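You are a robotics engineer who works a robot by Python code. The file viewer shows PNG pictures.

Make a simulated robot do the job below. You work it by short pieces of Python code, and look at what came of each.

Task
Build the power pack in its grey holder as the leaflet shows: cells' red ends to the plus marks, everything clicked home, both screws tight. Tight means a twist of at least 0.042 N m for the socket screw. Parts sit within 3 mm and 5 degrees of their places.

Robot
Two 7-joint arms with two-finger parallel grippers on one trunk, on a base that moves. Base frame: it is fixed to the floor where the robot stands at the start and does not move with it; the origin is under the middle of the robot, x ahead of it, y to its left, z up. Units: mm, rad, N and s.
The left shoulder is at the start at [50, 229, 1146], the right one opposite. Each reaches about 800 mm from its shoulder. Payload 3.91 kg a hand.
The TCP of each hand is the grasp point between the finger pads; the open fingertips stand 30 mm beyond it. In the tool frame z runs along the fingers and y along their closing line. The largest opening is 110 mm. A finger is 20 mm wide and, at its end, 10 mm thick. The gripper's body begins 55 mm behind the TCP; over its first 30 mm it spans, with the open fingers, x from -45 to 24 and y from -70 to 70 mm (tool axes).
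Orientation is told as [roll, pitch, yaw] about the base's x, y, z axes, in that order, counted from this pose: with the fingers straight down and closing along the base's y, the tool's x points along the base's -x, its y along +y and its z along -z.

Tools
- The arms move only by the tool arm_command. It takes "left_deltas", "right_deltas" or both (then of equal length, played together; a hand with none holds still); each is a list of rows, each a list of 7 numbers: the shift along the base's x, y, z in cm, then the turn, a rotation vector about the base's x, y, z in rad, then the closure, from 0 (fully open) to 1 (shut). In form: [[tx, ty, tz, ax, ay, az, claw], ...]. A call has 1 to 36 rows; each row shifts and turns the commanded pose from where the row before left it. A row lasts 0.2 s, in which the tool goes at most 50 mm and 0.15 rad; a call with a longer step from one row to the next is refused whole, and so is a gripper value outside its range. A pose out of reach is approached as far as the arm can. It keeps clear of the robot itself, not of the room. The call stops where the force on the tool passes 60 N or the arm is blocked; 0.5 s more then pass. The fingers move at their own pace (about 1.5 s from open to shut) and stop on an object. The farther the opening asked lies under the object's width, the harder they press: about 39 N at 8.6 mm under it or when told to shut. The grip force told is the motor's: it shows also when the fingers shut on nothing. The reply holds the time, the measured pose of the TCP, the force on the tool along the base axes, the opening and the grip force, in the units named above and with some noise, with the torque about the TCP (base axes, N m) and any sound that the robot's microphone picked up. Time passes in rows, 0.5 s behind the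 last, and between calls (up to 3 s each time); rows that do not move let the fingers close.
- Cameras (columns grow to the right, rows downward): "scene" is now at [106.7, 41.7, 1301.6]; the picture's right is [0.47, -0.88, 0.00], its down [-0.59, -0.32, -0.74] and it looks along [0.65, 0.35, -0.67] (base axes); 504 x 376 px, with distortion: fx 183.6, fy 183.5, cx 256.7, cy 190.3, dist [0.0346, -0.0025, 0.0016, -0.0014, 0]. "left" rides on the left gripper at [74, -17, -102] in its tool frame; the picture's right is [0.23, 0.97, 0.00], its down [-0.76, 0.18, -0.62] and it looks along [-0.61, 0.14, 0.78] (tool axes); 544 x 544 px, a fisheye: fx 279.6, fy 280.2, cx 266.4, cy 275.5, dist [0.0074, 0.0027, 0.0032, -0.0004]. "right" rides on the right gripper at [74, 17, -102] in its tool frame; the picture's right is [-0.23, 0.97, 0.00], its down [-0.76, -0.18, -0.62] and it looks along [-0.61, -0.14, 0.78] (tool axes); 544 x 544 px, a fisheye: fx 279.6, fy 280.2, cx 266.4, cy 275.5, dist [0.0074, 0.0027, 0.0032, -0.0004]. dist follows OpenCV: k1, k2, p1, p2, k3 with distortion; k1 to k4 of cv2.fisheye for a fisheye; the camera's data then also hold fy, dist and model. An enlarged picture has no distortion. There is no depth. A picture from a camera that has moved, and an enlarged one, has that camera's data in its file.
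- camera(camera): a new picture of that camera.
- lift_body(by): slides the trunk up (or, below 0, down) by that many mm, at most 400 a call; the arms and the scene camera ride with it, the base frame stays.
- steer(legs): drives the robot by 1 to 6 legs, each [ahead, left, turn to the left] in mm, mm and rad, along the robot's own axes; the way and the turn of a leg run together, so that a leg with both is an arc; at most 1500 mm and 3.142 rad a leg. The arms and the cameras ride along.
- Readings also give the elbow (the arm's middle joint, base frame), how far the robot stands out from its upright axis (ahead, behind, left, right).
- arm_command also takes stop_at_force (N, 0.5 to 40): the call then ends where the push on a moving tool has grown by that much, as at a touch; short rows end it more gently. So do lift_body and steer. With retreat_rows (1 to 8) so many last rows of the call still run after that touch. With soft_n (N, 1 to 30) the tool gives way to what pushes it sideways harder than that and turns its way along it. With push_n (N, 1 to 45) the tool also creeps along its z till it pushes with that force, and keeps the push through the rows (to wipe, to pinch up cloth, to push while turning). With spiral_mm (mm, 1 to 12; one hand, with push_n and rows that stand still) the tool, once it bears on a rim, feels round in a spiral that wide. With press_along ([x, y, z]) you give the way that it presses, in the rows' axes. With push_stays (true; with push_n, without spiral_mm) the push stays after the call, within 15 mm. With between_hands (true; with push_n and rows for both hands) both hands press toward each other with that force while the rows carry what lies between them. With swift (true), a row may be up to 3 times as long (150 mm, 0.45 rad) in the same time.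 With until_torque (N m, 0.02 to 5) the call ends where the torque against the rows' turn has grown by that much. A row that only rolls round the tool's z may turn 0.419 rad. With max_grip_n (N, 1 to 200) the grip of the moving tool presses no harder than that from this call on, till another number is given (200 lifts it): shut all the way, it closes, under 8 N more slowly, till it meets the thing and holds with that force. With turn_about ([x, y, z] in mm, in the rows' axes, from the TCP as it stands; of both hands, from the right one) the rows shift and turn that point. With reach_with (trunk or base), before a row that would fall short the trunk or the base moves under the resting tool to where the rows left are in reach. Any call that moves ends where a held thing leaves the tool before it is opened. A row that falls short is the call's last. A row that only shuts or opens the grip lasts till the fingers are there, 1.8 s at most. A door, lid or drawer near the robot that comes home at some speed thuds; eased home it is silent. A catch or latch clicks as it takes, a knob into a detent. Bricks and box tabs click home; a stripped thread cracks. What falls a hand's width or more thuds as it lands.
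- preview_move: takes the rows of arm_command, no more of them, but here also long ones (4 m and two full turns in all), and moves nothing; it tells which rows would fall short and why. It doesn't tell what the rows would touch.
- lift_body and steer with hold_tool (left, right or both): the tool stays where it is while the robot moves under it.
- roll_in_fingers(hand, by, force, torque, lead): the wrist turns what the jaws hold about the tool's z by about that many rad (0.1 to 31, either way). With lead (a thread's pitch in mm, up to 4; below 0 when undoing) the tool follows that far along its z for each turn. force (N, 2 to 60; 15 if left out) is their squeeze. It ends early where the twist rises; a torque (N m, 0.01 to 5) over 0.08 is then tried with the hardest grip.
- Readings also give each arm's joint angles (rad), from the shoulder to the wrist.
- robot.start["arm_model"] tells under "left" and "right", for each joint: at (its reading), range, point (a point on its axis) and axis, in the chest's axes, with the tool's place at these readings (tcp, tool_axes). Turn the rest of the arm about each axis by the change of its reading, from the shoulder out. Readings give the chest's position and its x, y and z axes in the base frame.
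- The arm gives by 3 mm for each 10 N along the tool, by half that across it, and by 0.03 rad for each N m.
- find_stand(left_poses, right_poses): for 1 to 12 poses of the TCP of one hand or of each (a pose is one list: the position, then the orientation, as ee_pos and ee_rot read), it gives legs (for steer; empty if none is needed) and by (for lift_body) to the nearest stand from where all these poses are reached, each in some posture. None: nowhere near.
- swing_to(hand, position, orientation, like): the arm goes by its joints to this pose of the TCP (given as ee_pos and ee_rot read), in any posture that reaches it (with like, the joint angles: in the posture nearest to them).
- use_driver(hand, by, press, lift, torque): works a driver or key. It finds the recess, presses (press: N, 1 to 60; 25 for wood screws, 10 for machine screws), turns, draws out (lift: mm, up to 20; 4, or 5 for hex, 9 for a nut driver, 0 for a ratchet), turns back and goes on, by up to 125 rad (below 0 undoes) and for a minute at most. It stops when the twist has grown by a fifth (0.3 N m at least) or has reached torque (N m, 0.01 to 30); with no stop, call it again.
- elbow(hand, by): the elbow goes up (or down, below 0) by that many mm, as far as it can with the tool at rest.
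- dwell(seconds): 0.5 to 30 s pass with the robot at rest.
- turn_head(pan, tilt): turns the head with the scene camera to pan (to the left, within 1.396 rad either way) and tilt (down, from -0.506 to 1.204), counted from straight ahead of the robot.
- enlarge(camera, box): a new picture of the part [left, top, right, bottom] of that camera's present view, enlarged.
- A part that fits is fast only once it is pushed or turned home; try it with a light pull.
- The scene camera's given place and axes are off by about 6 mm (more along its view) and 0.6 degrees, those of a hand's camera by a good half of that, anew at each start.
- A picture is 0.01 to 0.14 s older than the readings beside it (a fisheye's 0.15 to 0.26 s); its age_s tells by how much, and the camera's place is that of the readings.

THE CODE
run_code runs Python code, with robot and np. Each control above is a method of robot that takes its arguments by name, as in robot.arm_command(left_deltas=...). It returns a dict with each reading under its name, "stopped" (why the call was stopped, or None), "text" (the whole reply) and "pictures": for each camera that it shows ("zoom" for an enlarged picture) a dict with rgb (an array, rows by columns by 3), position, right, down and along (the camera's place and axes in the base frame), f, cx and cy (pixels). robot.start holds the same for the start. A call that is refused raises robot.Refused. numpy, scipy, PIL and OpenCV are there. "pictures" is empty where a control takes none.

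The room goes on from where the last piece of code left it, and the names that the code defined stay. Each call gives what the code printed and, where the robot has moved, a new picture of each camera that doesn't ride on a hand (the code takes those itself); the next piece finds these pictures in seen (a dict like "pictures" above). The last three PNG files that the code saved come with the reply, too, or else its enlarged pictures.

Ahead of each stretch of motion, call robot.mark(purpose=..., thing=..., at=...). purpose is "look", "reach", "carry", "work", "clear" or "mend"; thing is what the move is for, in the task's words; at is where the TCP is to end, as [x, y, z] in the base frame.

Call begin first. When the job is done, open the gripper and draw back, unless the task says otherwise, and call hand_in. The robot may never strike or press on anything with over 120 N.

Request:
begin()

```text
The code runs in /workdir/runs/start0.
time_s: 0.0
left_ee_pos: [293.9, 381.0, 1068.7]
left_ee_rot: [-0.001, 0.0, 0.0]
left_ft_force: [1.0, 0.0, 0.1]
left_wrist_torque: [0.0, -0.03, 0.01]
left_grip_width: 110.1
left_grasp_force: 0.0
left_joint angles: [0.463, 1.84, -0.175, 2.218, 1.946, -1.658, 0.578]
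left_elbow: [28.9, 528.1, 1226.6]
right_ee_pos: [352.4, 10.3, 1152.7]
right_ee_rot: [0.0, -0.001, -0.001]
right_ft_force: [-1.2, 0.5, -0.3]
right_wrist_torque: [-0.01, -0.01, -0.01]
right_grip_width: 109.8
right_grasp_force: 0.0
right_joint angles: [2.225, 0.243, -1.656, 1.698, -0.932, 1.573, -1.714]
right_elbow: [295.1, -283.8, 1328.5]
trunk travel left (down, up): [-366.0, 137.0]
robot x, y, heading: [1.5, -1.6, -0.005]
stands out: [397.0, 295.0, 599.0, 336.0]
chest position: [0.1, 0.9, 1145.5]
chest axes: [[1.0, 0.0, 0.0], [0.0, 1.0, 0.0], [0.0, 0.0, 1.0]]
head pan, tilt: [0.494, 0.735]
at 0 s; pictures: scene
```

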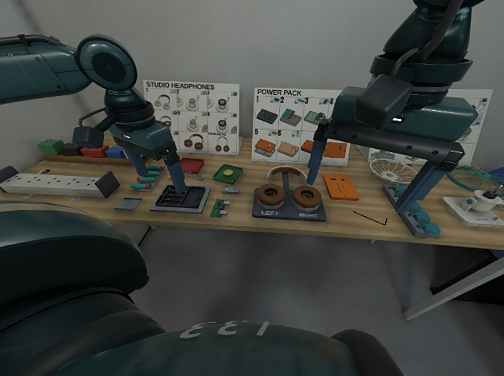

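```python
from PIL import Image
import cv2, json
print({k:(v if k not in('pictures','arm_model','text') else '..') for k,v in robot.start.items()})
print(robot.start['arm_model'])
p=robot.start['pictures']['scene']; print({k:v for k,v in p.items() if k!='rgb'})
def save(p,n): Image.fromarray(np.asarray(p['rgb']).astype(np.uint8)).save(n)
r=robot.enlarge(camera='scene',box=[248,82,358,172]); save(r['pictures']['zoom'],'a.png'); print(r['text'])
print({k:v for k,v in r['pictures']['zoom'].items() if k!='rgb'}, r['pictures']['zoom']['rgb'].shape)
r=robot.enlarge(camera='scene',box=[105,135,255,235]); save(r['pictures']['zoom'],'b.png')
r=robot.enlarge(camera='scene',box=[300,145,460,255]); save(r['pictures']['zoom'],'c.png')
```

```text
{'stopped': None, 'text': '..', 'time_s': 0.0, 'left_ee_pos': [293.9, 381.0, 1068.7], 'left_ee_rot': [-0.001, 0.0, 0.0], 'left_ft_force': [1.0, 0.0, 0.1], 'left_wrist_torque': [0.0, -0.03, 0.01], 'left_grip_width': 110.1, 'left_grasp_force': 0.0, 'left_joint angles': [0.463, 1.84, -0.175, 2.218, 1.946, -1.658, 0.578], 'left_elbow': [28.9, 528.1, 1226.6], 'right_ee_pos': [352.4, 10.3, 1152.7], 'right_ee_rot': [0.0, -0.001, -0.001], 'right_ft_force': [-1.2, 0.5, -0.3], 'right_wrist_torque': [-0.01, -0.01, -0.01], 'right_grip_width': 109.8, 'right_grasp_force': 0.0, 'right_joint angles': [2.225, 0.243, -1.656, 1.698, -0.932, 1.573, -1.714], 'right_elbow': [295.1, -283.8, 1328.5], 'trunk travel left (down, up)': [-366.0, 137.0], 'robot x, y, heading': [1.5, -1.6, -0.005], 'stands out': [397.0, 295.0, 599.0, 336.0], 'chest position': [0.1, 0.9, 1145.5], 'chest axes': [[1.0, 0.0, 0.0], [0.0, 1.0, 0.0], [0.0, 0.0, 1.0]], 'head pan, tilt': [0.494, 0.735], 'pictures': '..', 'arm_model': '..'}
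{'left': {'at': [0.46234, 1.84028, -0.17471, 2.21762, 1.94534, -1.65806, 0.5777], 'range': [[-1.15192, 2.96706], [-0.40143, 2.56563], [-2.56563, 2.56563], [0.03491, 2.51327], [-2.86234, 2.86234], [-2.00713, 2.00713], [-3.00197, 3.00197]], 'point': [[50.0, 164.6, 0.0], [50.0, 229.0, 0.0], [39.0, 318.6, 22.2], [32.3, 528.7, 79.6], [122.1, 492.5, 95.3], [292.3, 381.5, 113.1], [292.3, 381.5, 58.1]], 'axis': [[0.0, -1.0, 0.0], [0.895, 0.0, 0.446], [0.1187, -0.9639, -0.2383], [0.2677, 0.2621, -0.9271], [-0.8345, 0.544, -0.0872], [-0.5461, -0.8377, 0.0], [0.0001, 0.0, 1.0]], 'slides': [False, False, False, False, False, False, False], 'tcp': [292.3, 381.5, -76.9], 'tool_axes': [[-1.0, -0.0001, 0.0001], [-0.0001, 1.0, 0.0], [-0.0001, 0.0, -1.0]]}, 'right': {'at': [2.22495, 0.24173, -1.65684, 1.69733, -0.93253, 1.57237, -1.71339], 'range': [[-1.15192, 2.96706], [-0.40143, 2.56563], [-2.56563, 2.56563], [0.03491, 2.51327], [-2.86234, 2.86234], [-2.00713, 2.00713], [-3.00197, 3.00197]], 'point': [[50.0, -164.6, 0.0], [50.0, -229.0, 0.0], [121.7, -251.3, 54.9], [293.7, -283.9, 184.7], [323.3, -191.2, 196.7], [352.3, 10.8, 197.1], [352.3, 10.8, 142.1]], 'axis': [[0.0, -1.0, 0.0], [0.6084, 0.0, -0.7936], [0.7705, -0.2394, 0.5908], [-0.5899, 0.0835, 0.8032], [0.1424, 0.9898, 0.0017], [-0.9898, 0.1424, 0.0], [0.0, 0.0001, -1.0]], 'slides': [False, False, False, False, False, False, False], 'tcp': [352.3, 10.8, 7.1], 'tool_axes': [[-1.0, 0.0002, 0.0], [0.0002, 1.0, 0.0001], [0.0, 0.0001, -1.0]]}}
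{'position': array([ 106.7,   41.7, 1301.6]), 'right': array([ 0.4744, -0.8803,  0.    ]), 'down': array([-0.5897, -0.3178, -0.7424]), 'along': array([ 0.6535,  0.3522, -0.6699]), 'f': 183.6, 'cx': 256.7, 'cy': 190.3, 'fy': 183.5, 'dist': array([ 0.0346, -0.0025,  0.0016, -0.0014,  0.    ]), 'model': 'radial', 'age_s': 0.028}
4.22 times; it has an f, cx and cy of its own
{'position': array([ 106.7,   41.7, 1301.6]), 'right': array([ 0.4744, -0.8803,  0.    ]), 'down': array([-0.5897, -0.3178, -0.7424]), 'along': array([ 0.6535,  0.3522, -0.6699]), 'f': 775.5, 'cx': 58.0, 'cy': 453.4, 'age_s': 0.028} (376, 504, 3)
at 0 s; pictures: a.png, b.png, c.png
```

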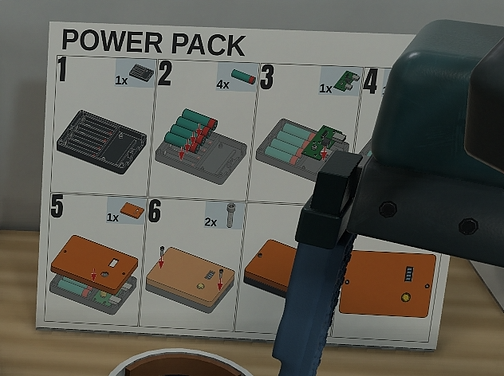

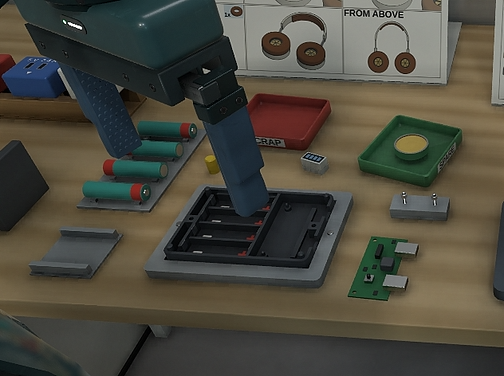

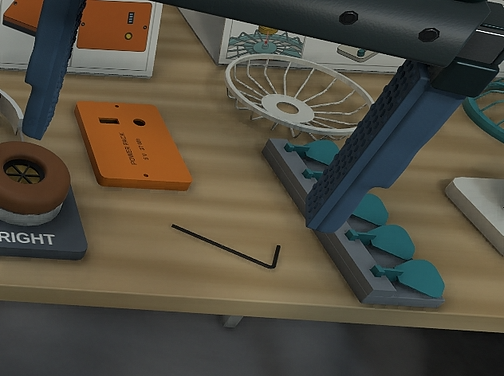

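```python
r=robot.camera(camera='left'); pl=r['pictures']['left']; save(pl,'a.png'); print({k:v for k,v in pl.items() if k!='rgb'})
r=robot.camera(camera='right'); pr=r['pictures']['right']; save(pr,'b.png'); print({k:v for k,v in pr.items() if k!='rgb'})
r=robot.enlarge(camera='scene',box=[250,90,334,153]); 
Image.fromarray(r['pictures']['zoom']['rgb']).resize((1008,752),Image.LANCZOS).save('c.png')
```

```text
{'position': array([ 218.3,  364.5, 1170.9]), 'right': array([-2.273e-01,  9.738e-01, -7.000e-04]), 'down': array([0.7615, 0.1781, 0.6232]), 'along': array([ 0.6069,  0.1412, -0.7821]), 'f': 279.6, 'cx': 266.4, 'cy': 275.5, 'fy': 280.2, 'dist': array([ 0.0074,  0.0027,  0.0032, -0.0004]), 'model': 'fisheye', 'age_s': 0.194}
{'position': array([ 278.6,   27.7, 1255.7]), 'right': array([ 2.270e-01,  9.739e-01, -2.000e-04]), 'down': array([ 0.7613, -0.1773,  0.6237]), 'along': array([ 0.6074, -0.1417, -0.7817]), 'f': 279.6, 'cx': 266.4, 'cy': 275.5, 'fy': 280.2, 'dist': array([ 0.0074,  0.0027,  0.0032, -0.0004]), 'model': 'fisheye', 'age_s': 0.213}
at 0 s; pictures: a.png, b.png, c.png
```

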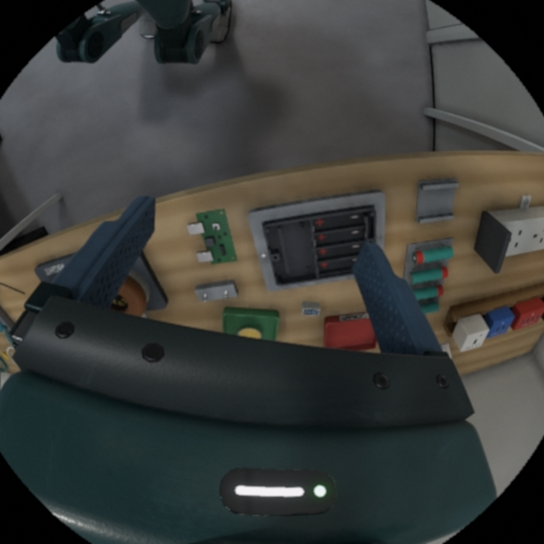

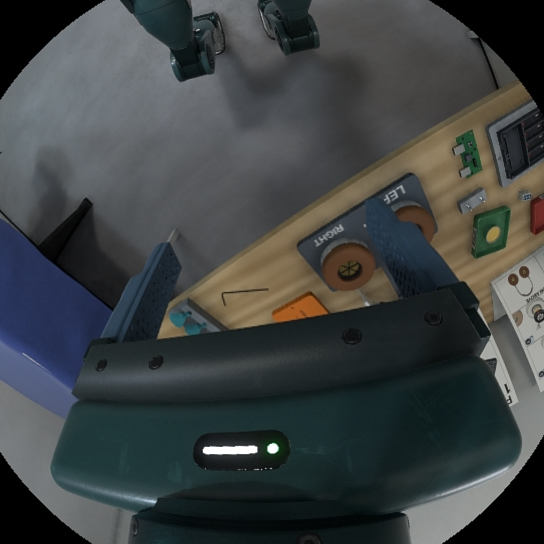

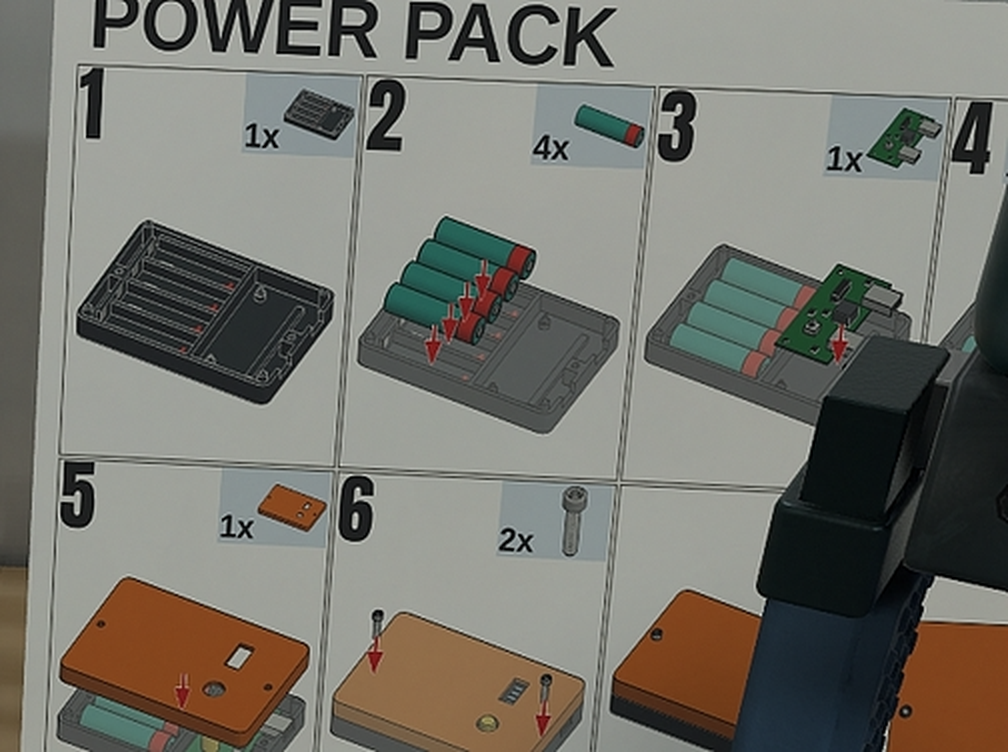

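```python
def ray(p,u,v):
    fy=p.get('fy',p['f']); 
    K=np.array([[p['f'],0,p['cx']],[0,fy,p['cy']],[0,0,1.]])
    pt=np.array([[[u,v]]],float)
    if p.get('model')=='fisheye': n=cv2.fisheye.undistortPoints(pt,K,np.array(p['dist'],float))[0,0]
    elif 'dist' in p: n=cv2.undistortPoints(pt,K,np.array(p['dist'],float))[0,0]
    else: n=np.array([(u-p['cx'])/p['f'],(v-p['cy'])/fy])
    d=n[0]*np.array(p['right'])+n[1]*np.array(p['down'])+np.array(p['along'])
    return np.array(p['position'],float),d/np.linalg.norm(d)
def onz(p,u,v,z):
    o,d=ray(p,u,v); return o+d*(z-o[2])/d[2]
def proj(p,X):
    X=np.atleast_2d(np.array(X,float))-np.array(p['position'])
    C=np.stack([X@np.array(p['right']),X@np.array(p['down']),X@np.array(p['along'])],1)
    K=np.array([[p['f'],0,p['cx']],[0,p.get('fy',p['f']),p['cy']],[0,0,1.]])
    if p.get('model')=='fisheye': uv=cv2.fisheye.projectPoints(C[:,None,:].copy(),np.zeros(3),np.zeros(3),K,np.array(p['dist'],float))[0][:,0]
    elif 'dist' in p: uv=cv2.projectPoints(C,np.zeros(3),np.zeros(3),K,np.array(p['dist'],float))[0][:,0]
    else: uv=(C/C[:,2:])@K.T; uv=uv[:,:2]
    return uv
def tri(*obs):
    A=np.zeros((3,3));b=np.zeros(3);rs=[]
    for p,u,v in obs:
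        o,d=ray(p,u,v);M=np.eye(3)-np.outer(d,d);A+=M;b+=M@o;rs.append((o,M))
    X=np.linalg.solve(A,b)
    return X,[round(float(np.linalg.norm(M@(X-o))),2) for o,M in rs]
def zoom(cam,box,name,s=2):
    p=dict(robot.enlarge(camera=cam,box=[int(round(b)) for b in box])['pictures']['zoom'])
    if s!=1:
        im=Image.fromarray(p['rgb']); p['rgb']=np.array(im.resize((im.width*s,im.height*s),Image.LANCZOS))
        p['f']*=s; p['cx']=(p['cx']+.5)*s-.5; p['cy']=(p['cy']+.5)*s-.5
        if 'fy' in p: p['fy']*=s
    if name: save(p,name)
    return p
np.set_printoptions(precision=3,suppress=True,linewidth=150)
S1=zoom('scene',[142,165,226,228],'a.png')
L1=zoom('left',[242,170,392,320],'b.png')
S2=zoom('scene',[100,155,184,218],'c.png')
print({k:v for k,v in L1.items() if k!='rgb'})
```

```text
{'position': array([ 218.3,  364.5, 1170.9]), 'right': array([-0.227,  0.974, -0.001]), 'down': array([0.761, 0.178, 0.623]), 'along': array([ 0.607,  0.141, -0.782]), 'f': 1818.0, 'cx': 166.7, 'cy': 774.1, 'age_s': 0.194}
at 0 s; pictures: a.png, b.png, c.png
```

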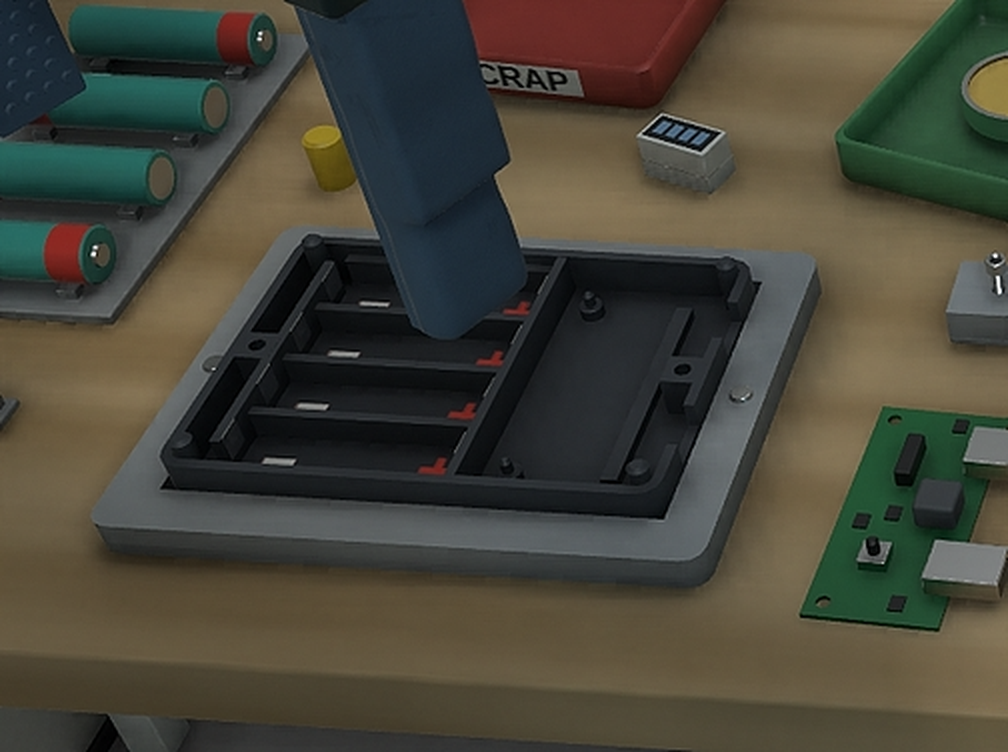

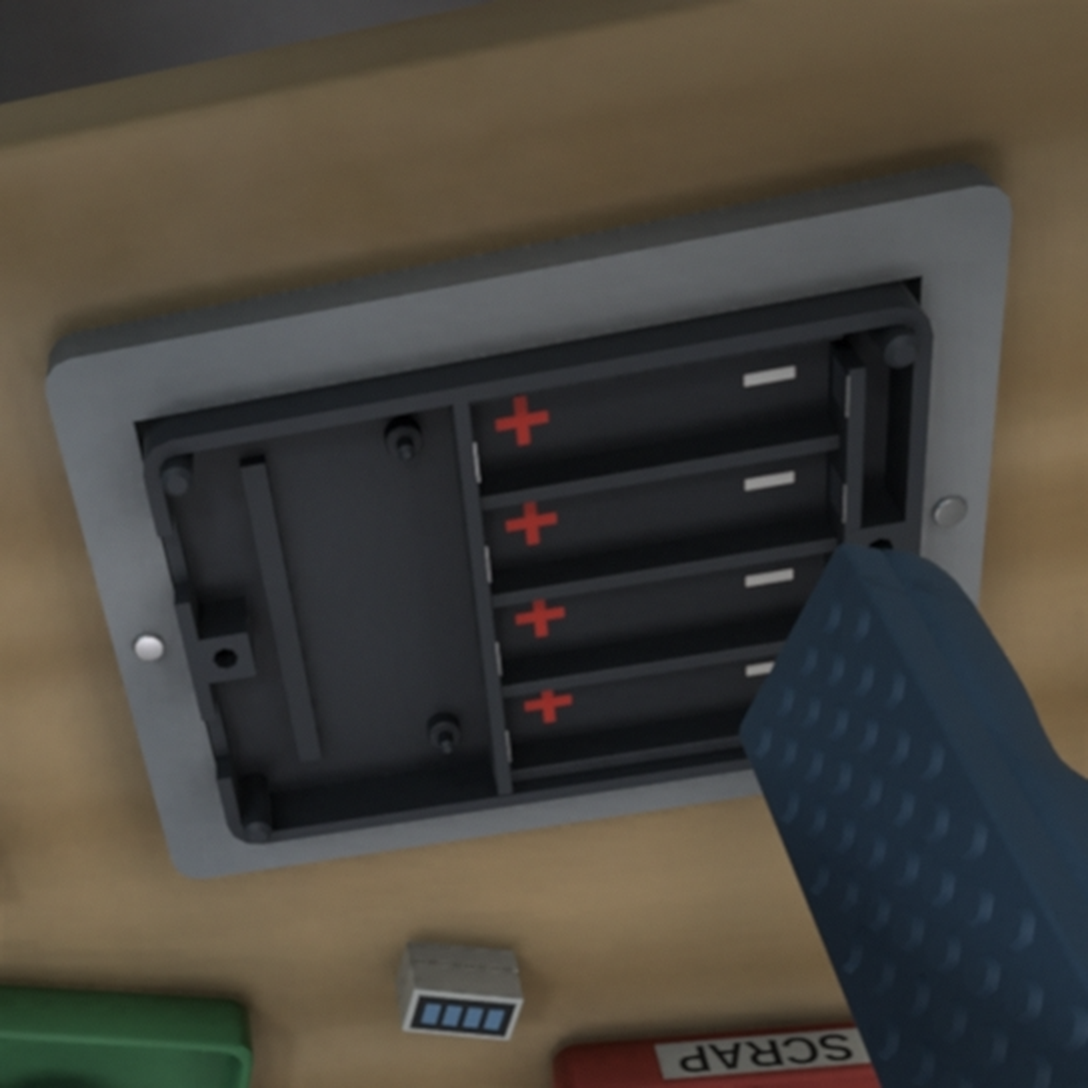

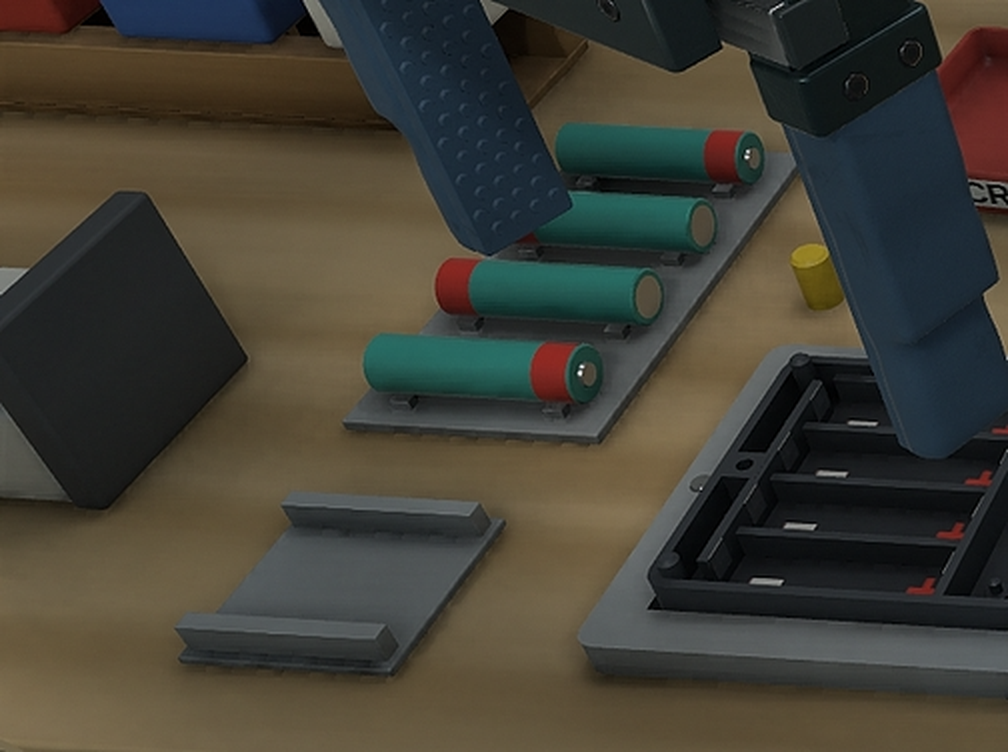

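```python
for n,a,b in [('hsL',(212,364),(950,511)),('hsR',(741,394),(148,647)),('holeL',(257,345),(881,547)),('holeR',(683,369),(226,658)),('postNL',(182,438),(901,351)),('postNR',(638,466),(177,482)),('postFR',(727,264),(258,828)),('pinN',(506,459),(407,453)),('pinF',(589,295),(447,748)),('disp',(683,133),(463,1017))]:
    print(n,tri((S1,*a),(L1,*b)))
S3=zoom('scene',[190,160,274,223],'a.png')
L2=zoom('left',[170,195,280,305],'b.png')
S4=zoom('scene',[314,168,398,231],'c.png')
```

```text
hsL (array([356.257, 553.122, 863.192]), [2.47, 2.47])
hsR (array([417.92 , 407.961, 867.593]), [3.84, 3.84])
holeL (array([363.23 , 539.297, 870.92 ]), [2.19, 2.19])
holeR (array([412.255, 422.41 , 875.189]), [3.52, 3.52])
postNL (array([324.203, 521.669, 875.609]), [1.63, 1.63])
postNR (array([374.551, 403.658, 879.13 ]), [3.15, 3.15])
postFR (array([450.481, 438.723, 878.49 ]), [3.48, 3.48])
pinN (array([364.917, 445.133, 869.364]), [2.6, 2.6])
pinF (array([427.986, 474.082, 868.937]), [3.59, 3.59])
disp (array([500.499, 501.652, 871.151]), [4.21, 4.21])
at 0 s; pictures: a.png, b.png, c.png
```

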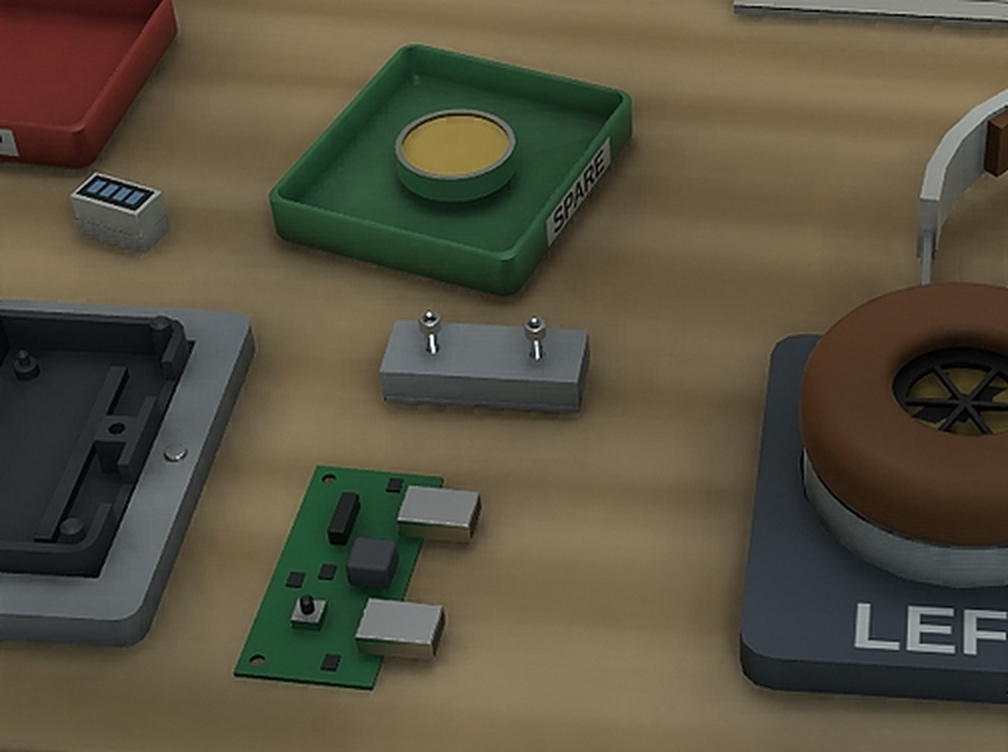

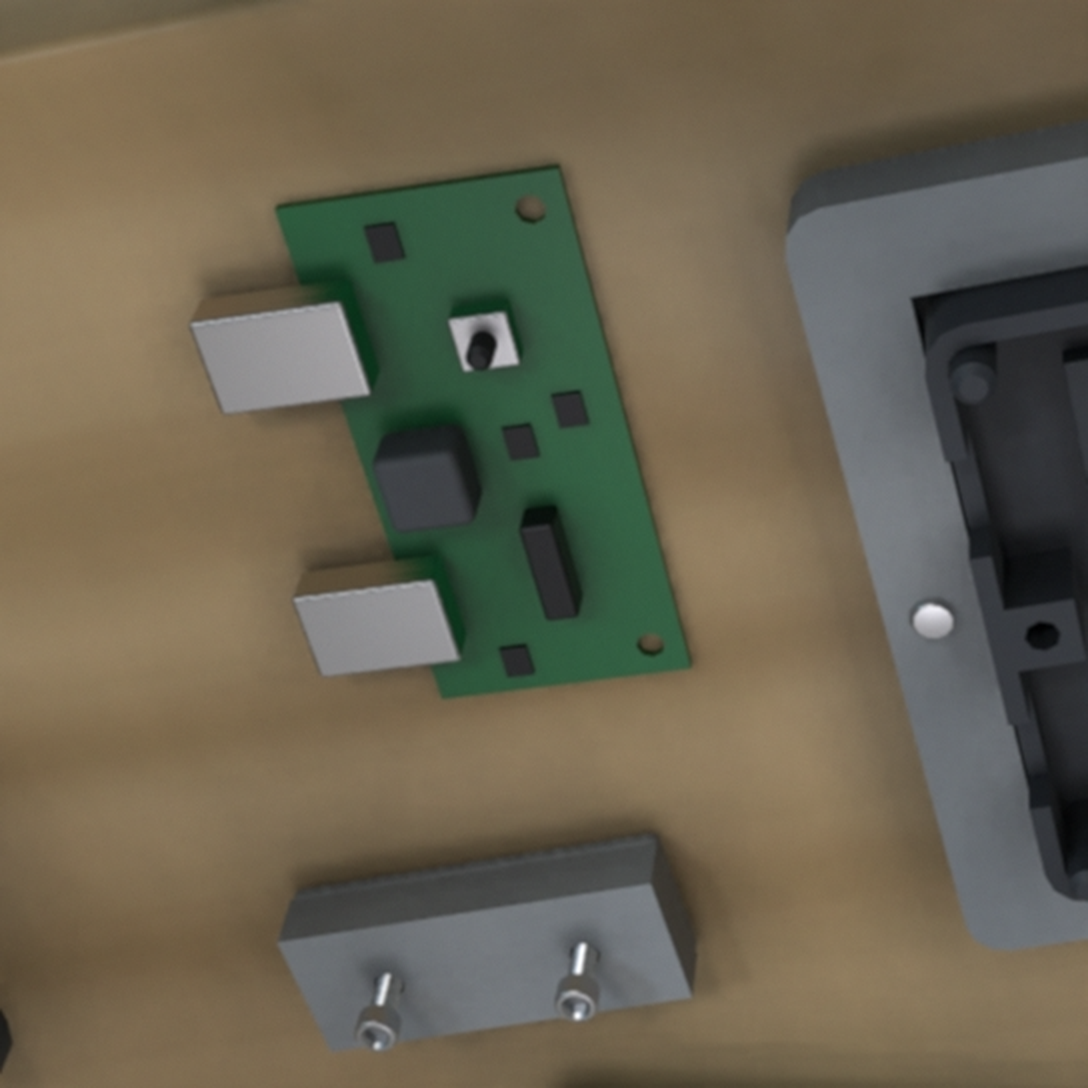

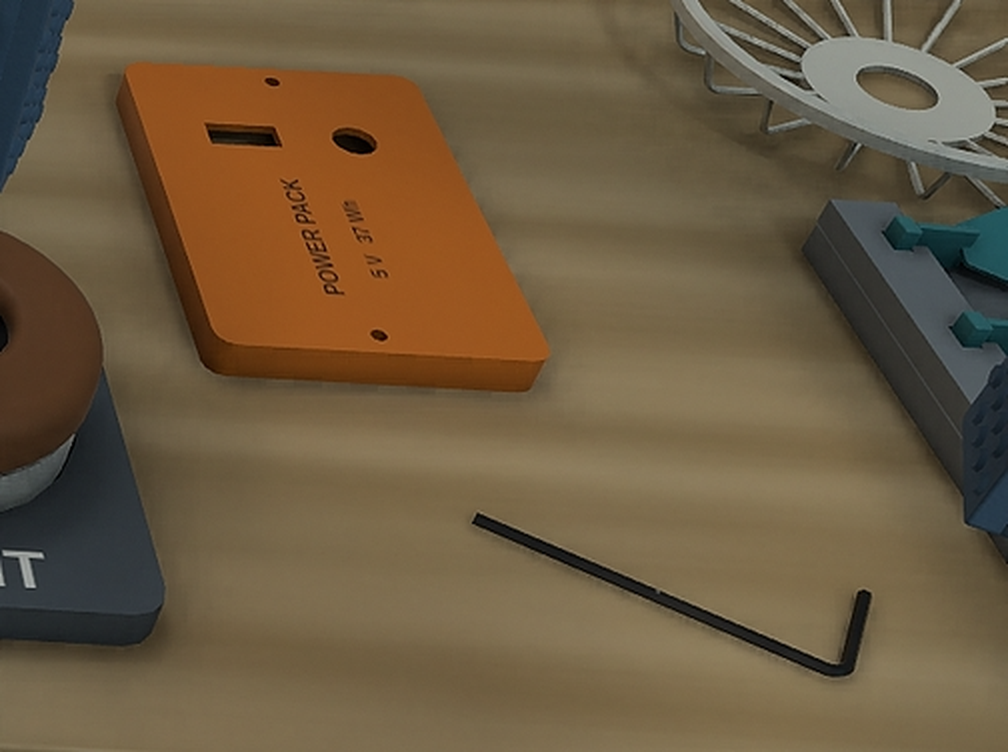

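```python
for i in range(4):
    r=robot.camera(camera='left'); p=r['pictures']['left']; print(p['position'],p['right'],p['along'])
print(r['text']); print(r.keys())
for n,uv in [('lidhF',(272,82)),('lidhN',(379,336)),('lidbtn',(354,141)),('lidwin',(243,135))]:
    print(n,onz(S4,*uv,866))
for uv in [(476,518),(843,671),(864,594)]: print('key',onz(S4,*uv,856))
a=zoom('scene',[290,110,374,173],'a.png')
b=zoom('left',[385,220,485,320],'b.png')
c=zoom('right',[440,90,544,220],'c.png')
```

```text
[ 218.3  364.5 1170.9] [-0.227  0.974 -0.001] [ 0.607  0.141 -0.782]
[ 218.3  364.5 1170.9] [-0.227  0.974 -0.001] [ 0.607  0.141 -0.782]
[ 218.3  364.5 1170.9] [-0.227  0.974 -0.001] [ 0.607  0.141 -0.782]
[ 218.3  364.5 1170.9] [-0.227  0.974 -0.001] [ 0.607  0.141 -0.782]
taken
dict_keys(['stopped', 'text', 'taken', 'pictures'])
lidhF [757.023  42.842 866.   ]
lidhN [648.364  -7.243 866.   ]
lidbtn [737.69   14.118 866.   ]
lidwin [724.186  45.558 866.   ]
key [599.266 -42.725 856.   ]
key [ 588.798 -130.67   856.   ]
key [ 619.217 -134.855  856.   ]
at 0 s; pictures: a.png, b.png, c.png
```

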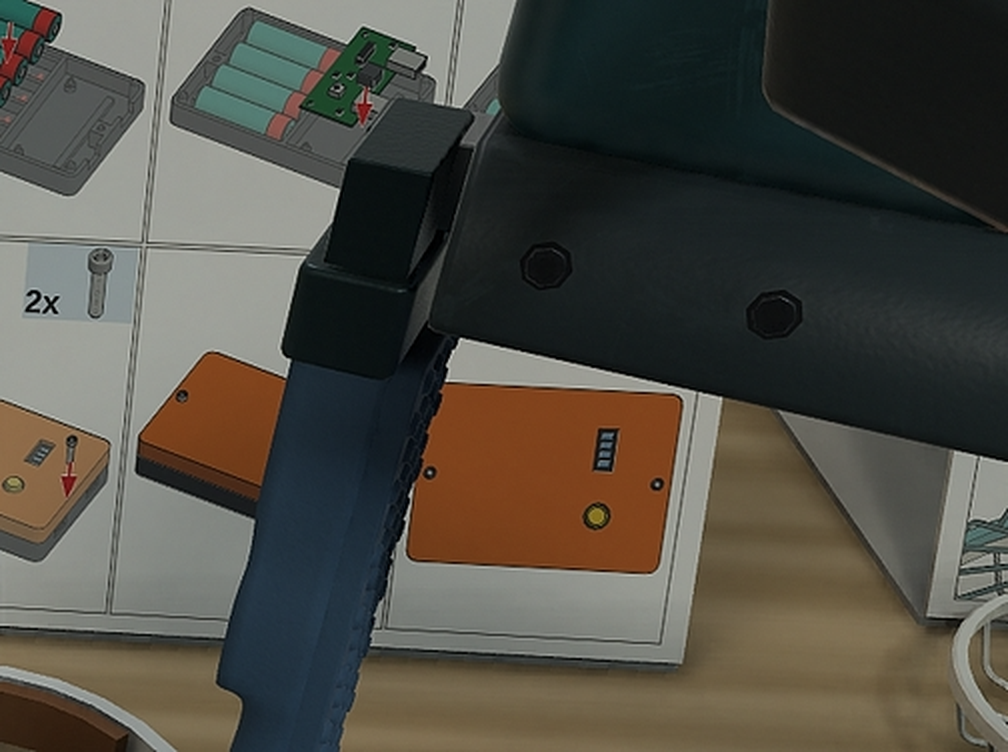

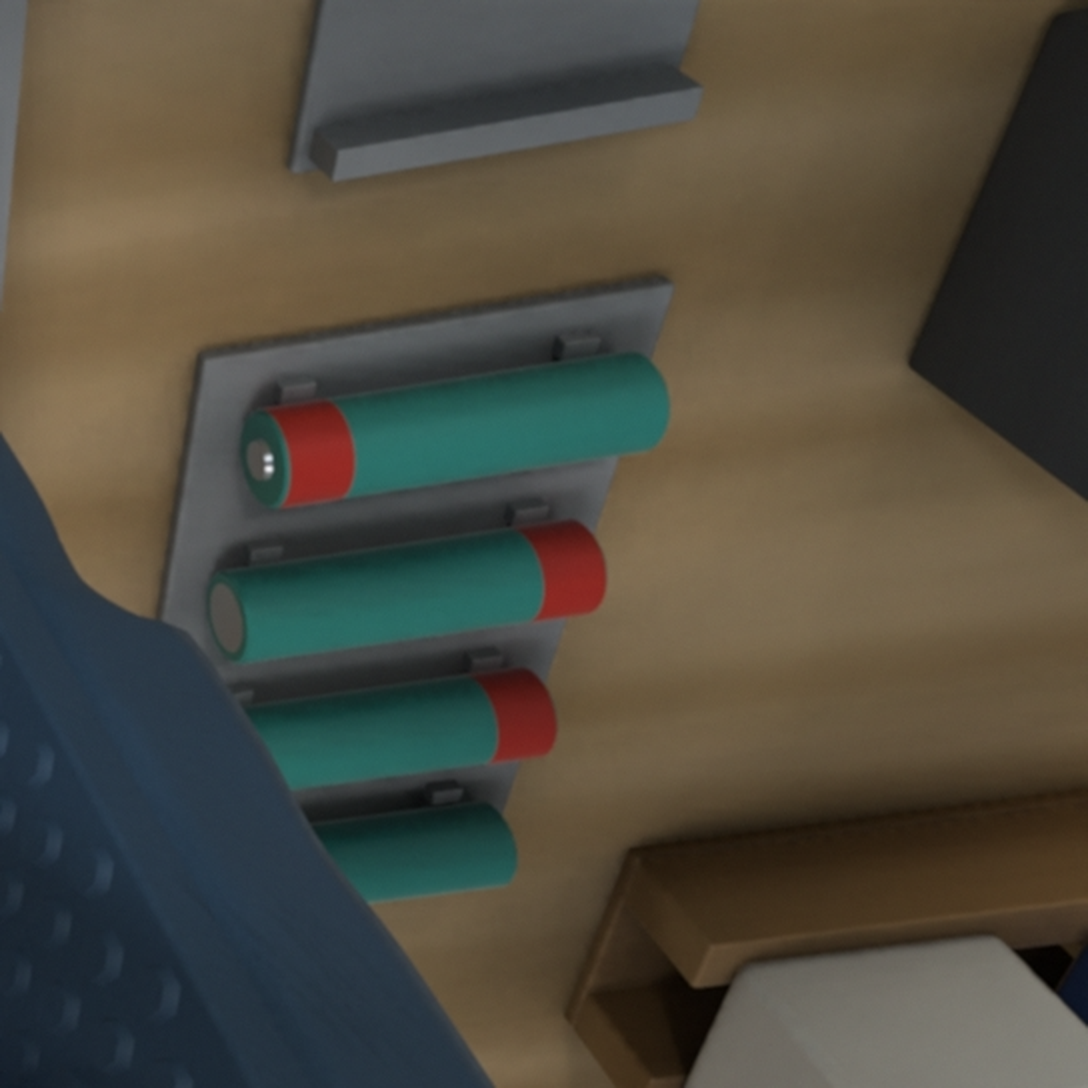

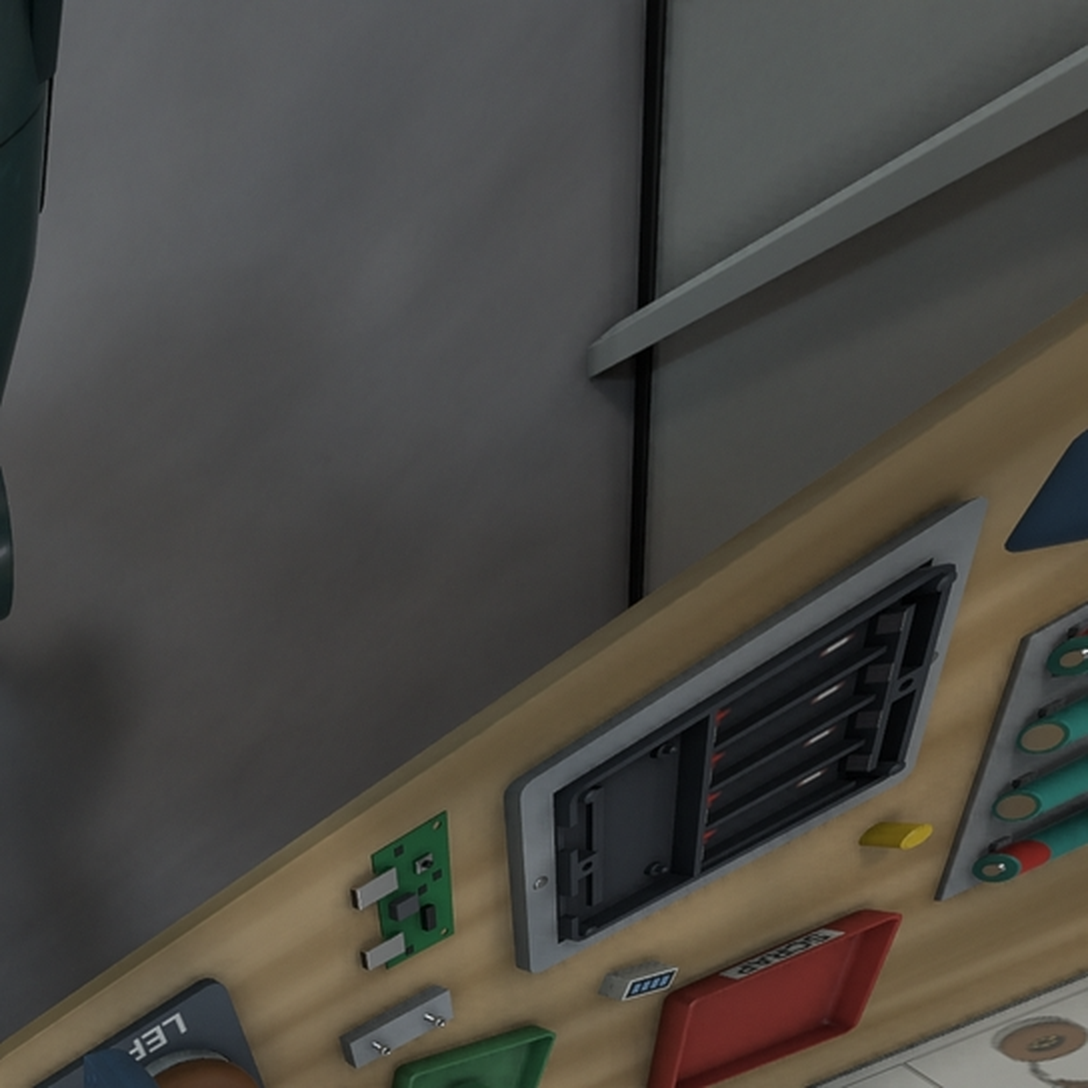

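```python
from scipy.spatial.transform import Rotation as Rot
TH=0.397
U=np.array([np.sin(TH),-np.cos(TH),0]);V=np.array([np.cos(TH),np.sin(TH),0]);Z=np.array([0,0,1.])
Bm=np.stack([U,V,Z],1)
def W(u,v,z): return Bm@np.array([u,v,z],float)
def B(X): return np.array(X,float)@Bm
R1=c; L3=b
ps=robot.start['pictures']['scene']
print('edge',B(onz(pl,300,168,850)),B(onz(pl,480,157,850)),B(onz(pr,300,213,850)))
print('wheels',onz(pr,195,75,30),onz(pr,300,50,30),onz(pl,178,60,30),onz(pl,78,60,30))
print('legs',B(onz(pl,428,110,0)),B(onz(ps,405,315,0)),B(onz(pr,176,232,0)))
print('cells',B(onz(S2,480,368,865)),B(onz(S2,655,152,865)))
print('cap',B(onz(S1,322,136,868)),'board',B(onz(S3,340,575,855)),'screws',B(onz(S3,430,316,876)),B(onz(S3,534,321,876)))
print('lid',B([703,18,866]))
def pose(u,v,z,yaw): return list(W(u,v,z))+[0,0,TH+yaw]
r=robot.find_stand(left_poses=[pose(-430,590,895,0),pose(-430,680,895,0),pose(-430,650,895,-3.14),pose(-315,520,895,0),pose(-150,520,885,0),pose(-130,600,900,0)],right_poses=[pose(255,655,890,0),pose(-293,544,905,-1.57)])
print(r['text'])
```

```text
edge [-274.521  442.441  850.   ] [-529.268  440.088  850.   ] [153.204 457.771 850.   ]
wheels [ 150.223 -241.086   30.   ] [153.56  192.903  30.   ] [167.4     8.727  30.   ] [ 169.527 -451.351   30.   ]
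legs [-934.706  479.906    0.   ] [846.538 539.246   0.   ] [885.726 559.118   0.   ]
cells [-462.205  580.145  865.   ] [-465.847  693.44   865.   ]
cap [-385.078  640.107  868.   ] board [-161.682  508.358  855.   ] screws [-153.383  593.822  876.   ] [-122.299  594.586  876.   ]
lid [255.217 655.284 866.   ]
legs: [[150.0, 225.0, 0.0], [0.0, 0.0, 0.262]]
by: 0.0
at 0 s; pictures: scene
```

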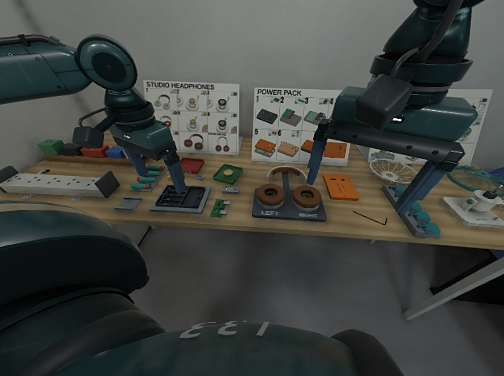

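```python
import pickle
def zat(cam,P,half,name=None,s=2,full=None):
    """enlarge round bench point P, half size in mm"""
    if full is None: full=robot.camera(camera=cam)['pictures'][cam]
    X=W(*P); c=proj(full,X)[0]
    pts=proj(full,[X+W(a*half,b*half,0) for a in(-1,1) for b in(-1,1)])
    H,Wd=full['rgb'].shape[:2]
    lo=pts.min(0);hi=pts.max(0);c=(lo+hi)/2
    h=max((hi-lo)[0]/2,(hi-lo)[1]/2*Wd/H,Wd/12*0.9); hv=h*H/Wd
    x0=np.clip(c[0]-h,0,max(Wd-2*h,0));y0=np.clip(c[1]-hv,0,max(H-2*hv,0))
    p=zoom(cam,[x0,y0,min(x0+2*h,Wd),min(y0+2*hv,H)],name,s); p['cam']=cam
    return p
PIC={'L1':L1,'L2':L2,'L3':L3,'S1':S1,'S2':S2,'S3':S3,'S4':S4,'R1':R1}
PIC['R0board']=zat('right',(-155,540,855),50)
PIC['R0shell']=zat('right',(-290,545,865),60)
PIC['R0key']=zat('right',(280,550,855),60)
D=W(-160,170,0)[:2]; th=TH
Vm=np.array([[np.sin(th),-(1-np.cos(th))],[1-np.cos(th),np.sin(th)]])/th
d=np.linalg.solve(Vm,D); print(D,d)
robot.mark(purpose='reach',thing='cells',at=[float(x) for x in W(-541,462,1069)])
r=robot.steer(legs=[[float(d[0]),float(d[1]),th]]); print(r['text'])
```

```text
[ 94.914 213.287] [136.001 191.638]
time_s: 2.4
left_ee_pos: [214.4, 676.5, 1068.1]
left_ee_rot: [-0.001, 0.0, 0.4]
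left_ft_force: [0.3, -0.1, -1.1]
left_wrist_torque: [0.0, 0.0, 0.02]
left_grip_width: 110.1
left_grasp_force: 0.0
left_joint angles: [0.463, 1.84, -0.175, 2.218, 1.946, -1.658, 0.578]
left_elbow: [-82.5, 711.7, 1225.0]
right_ee_pos: [414.9, 357.8, 1153.5]
right_ee_rot: [0.0, 0.0, 0.402]
right_ft_force: [0.1, -1.8, 0.6]
right_wrist_torque: [-0.05, 0.03, 0.01]
right_grip_width: 109.8
right_grasp_force: 0.0
right_joint angles: [2.225, 0.241, -1.656, 1.696, -0.932, 1.573, -1.714]
right_elbow: [475.6, 67.6, 1327.5]
trunk travel left (down, up): [-366.0, 137.0]
robot x, y, heading: [94.1, 212.6, 0.402]
stands out: [397.0, 295.0, 598.0, 337.0]
chest position: [94.4, 209.5, 1146.0]
chest axes: [[0.9203, 0.3911, 0.0002], [-0.3911, 0.9203, 0.0005], [0.0, -0.0005, 1.0]]
head pan, tilt: [0.494, 0.735]
at 2 s; pictures: scene, 024_zoom.png, 026_zoom.png, 028_zoom.png
```

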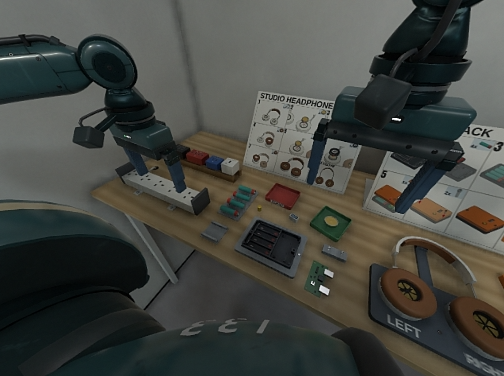

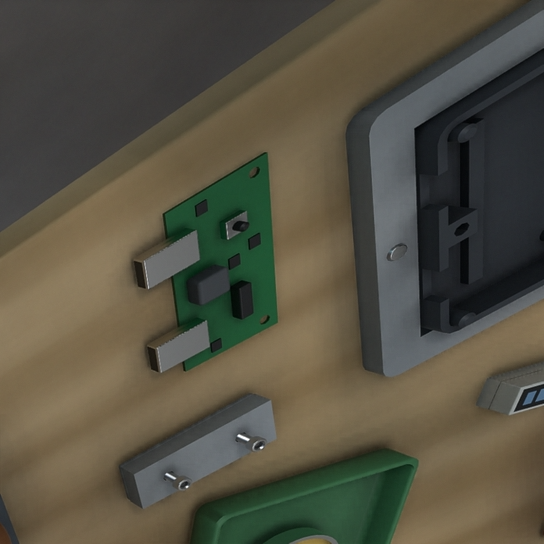

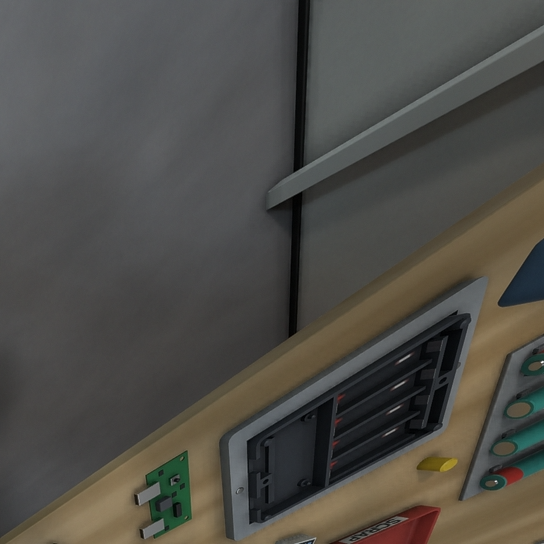

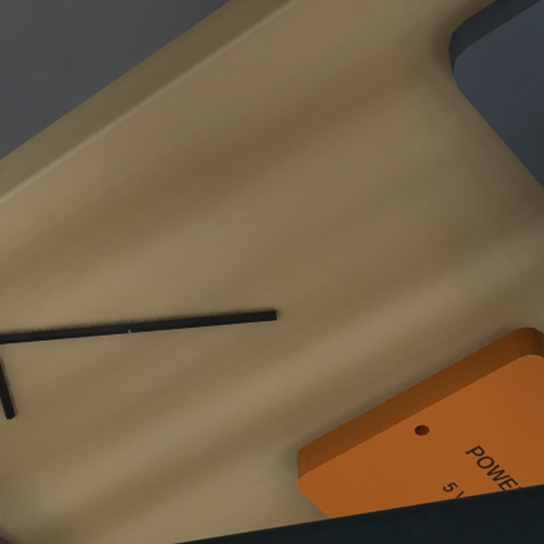

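```python
PIC['R1shell']=zat('right',(-293,545,865),75,'a.png')
PIC['R1board']=zat('right',(-150,540,855),62,'b.png')
PIC['L1shell']=zat('left',(-293,545,865),70,'c.png')
PIC['L1board']=zat('left',(-150,540,855),62)
PIC['L1cells']=zat('left',(-450,630,865),70)
PIC['S1shell']=zat('scene',(-293,545,865),65)
PIC['S1cells']=zat('scene',(-440,635,865),65)
PIC['S1board']=zat('scene',(-150,540,860),60)
PIC['S1disp']=zat('scene',(-268,655,860),30)
PIC['L1full']=robot.camera(camera='left')['pictures']['left']
PIC['R1full']=robot.camera(camera='right')['pictures']['right']
```

```text
at 2 s; pictures: a.png, b.png, c.png
```

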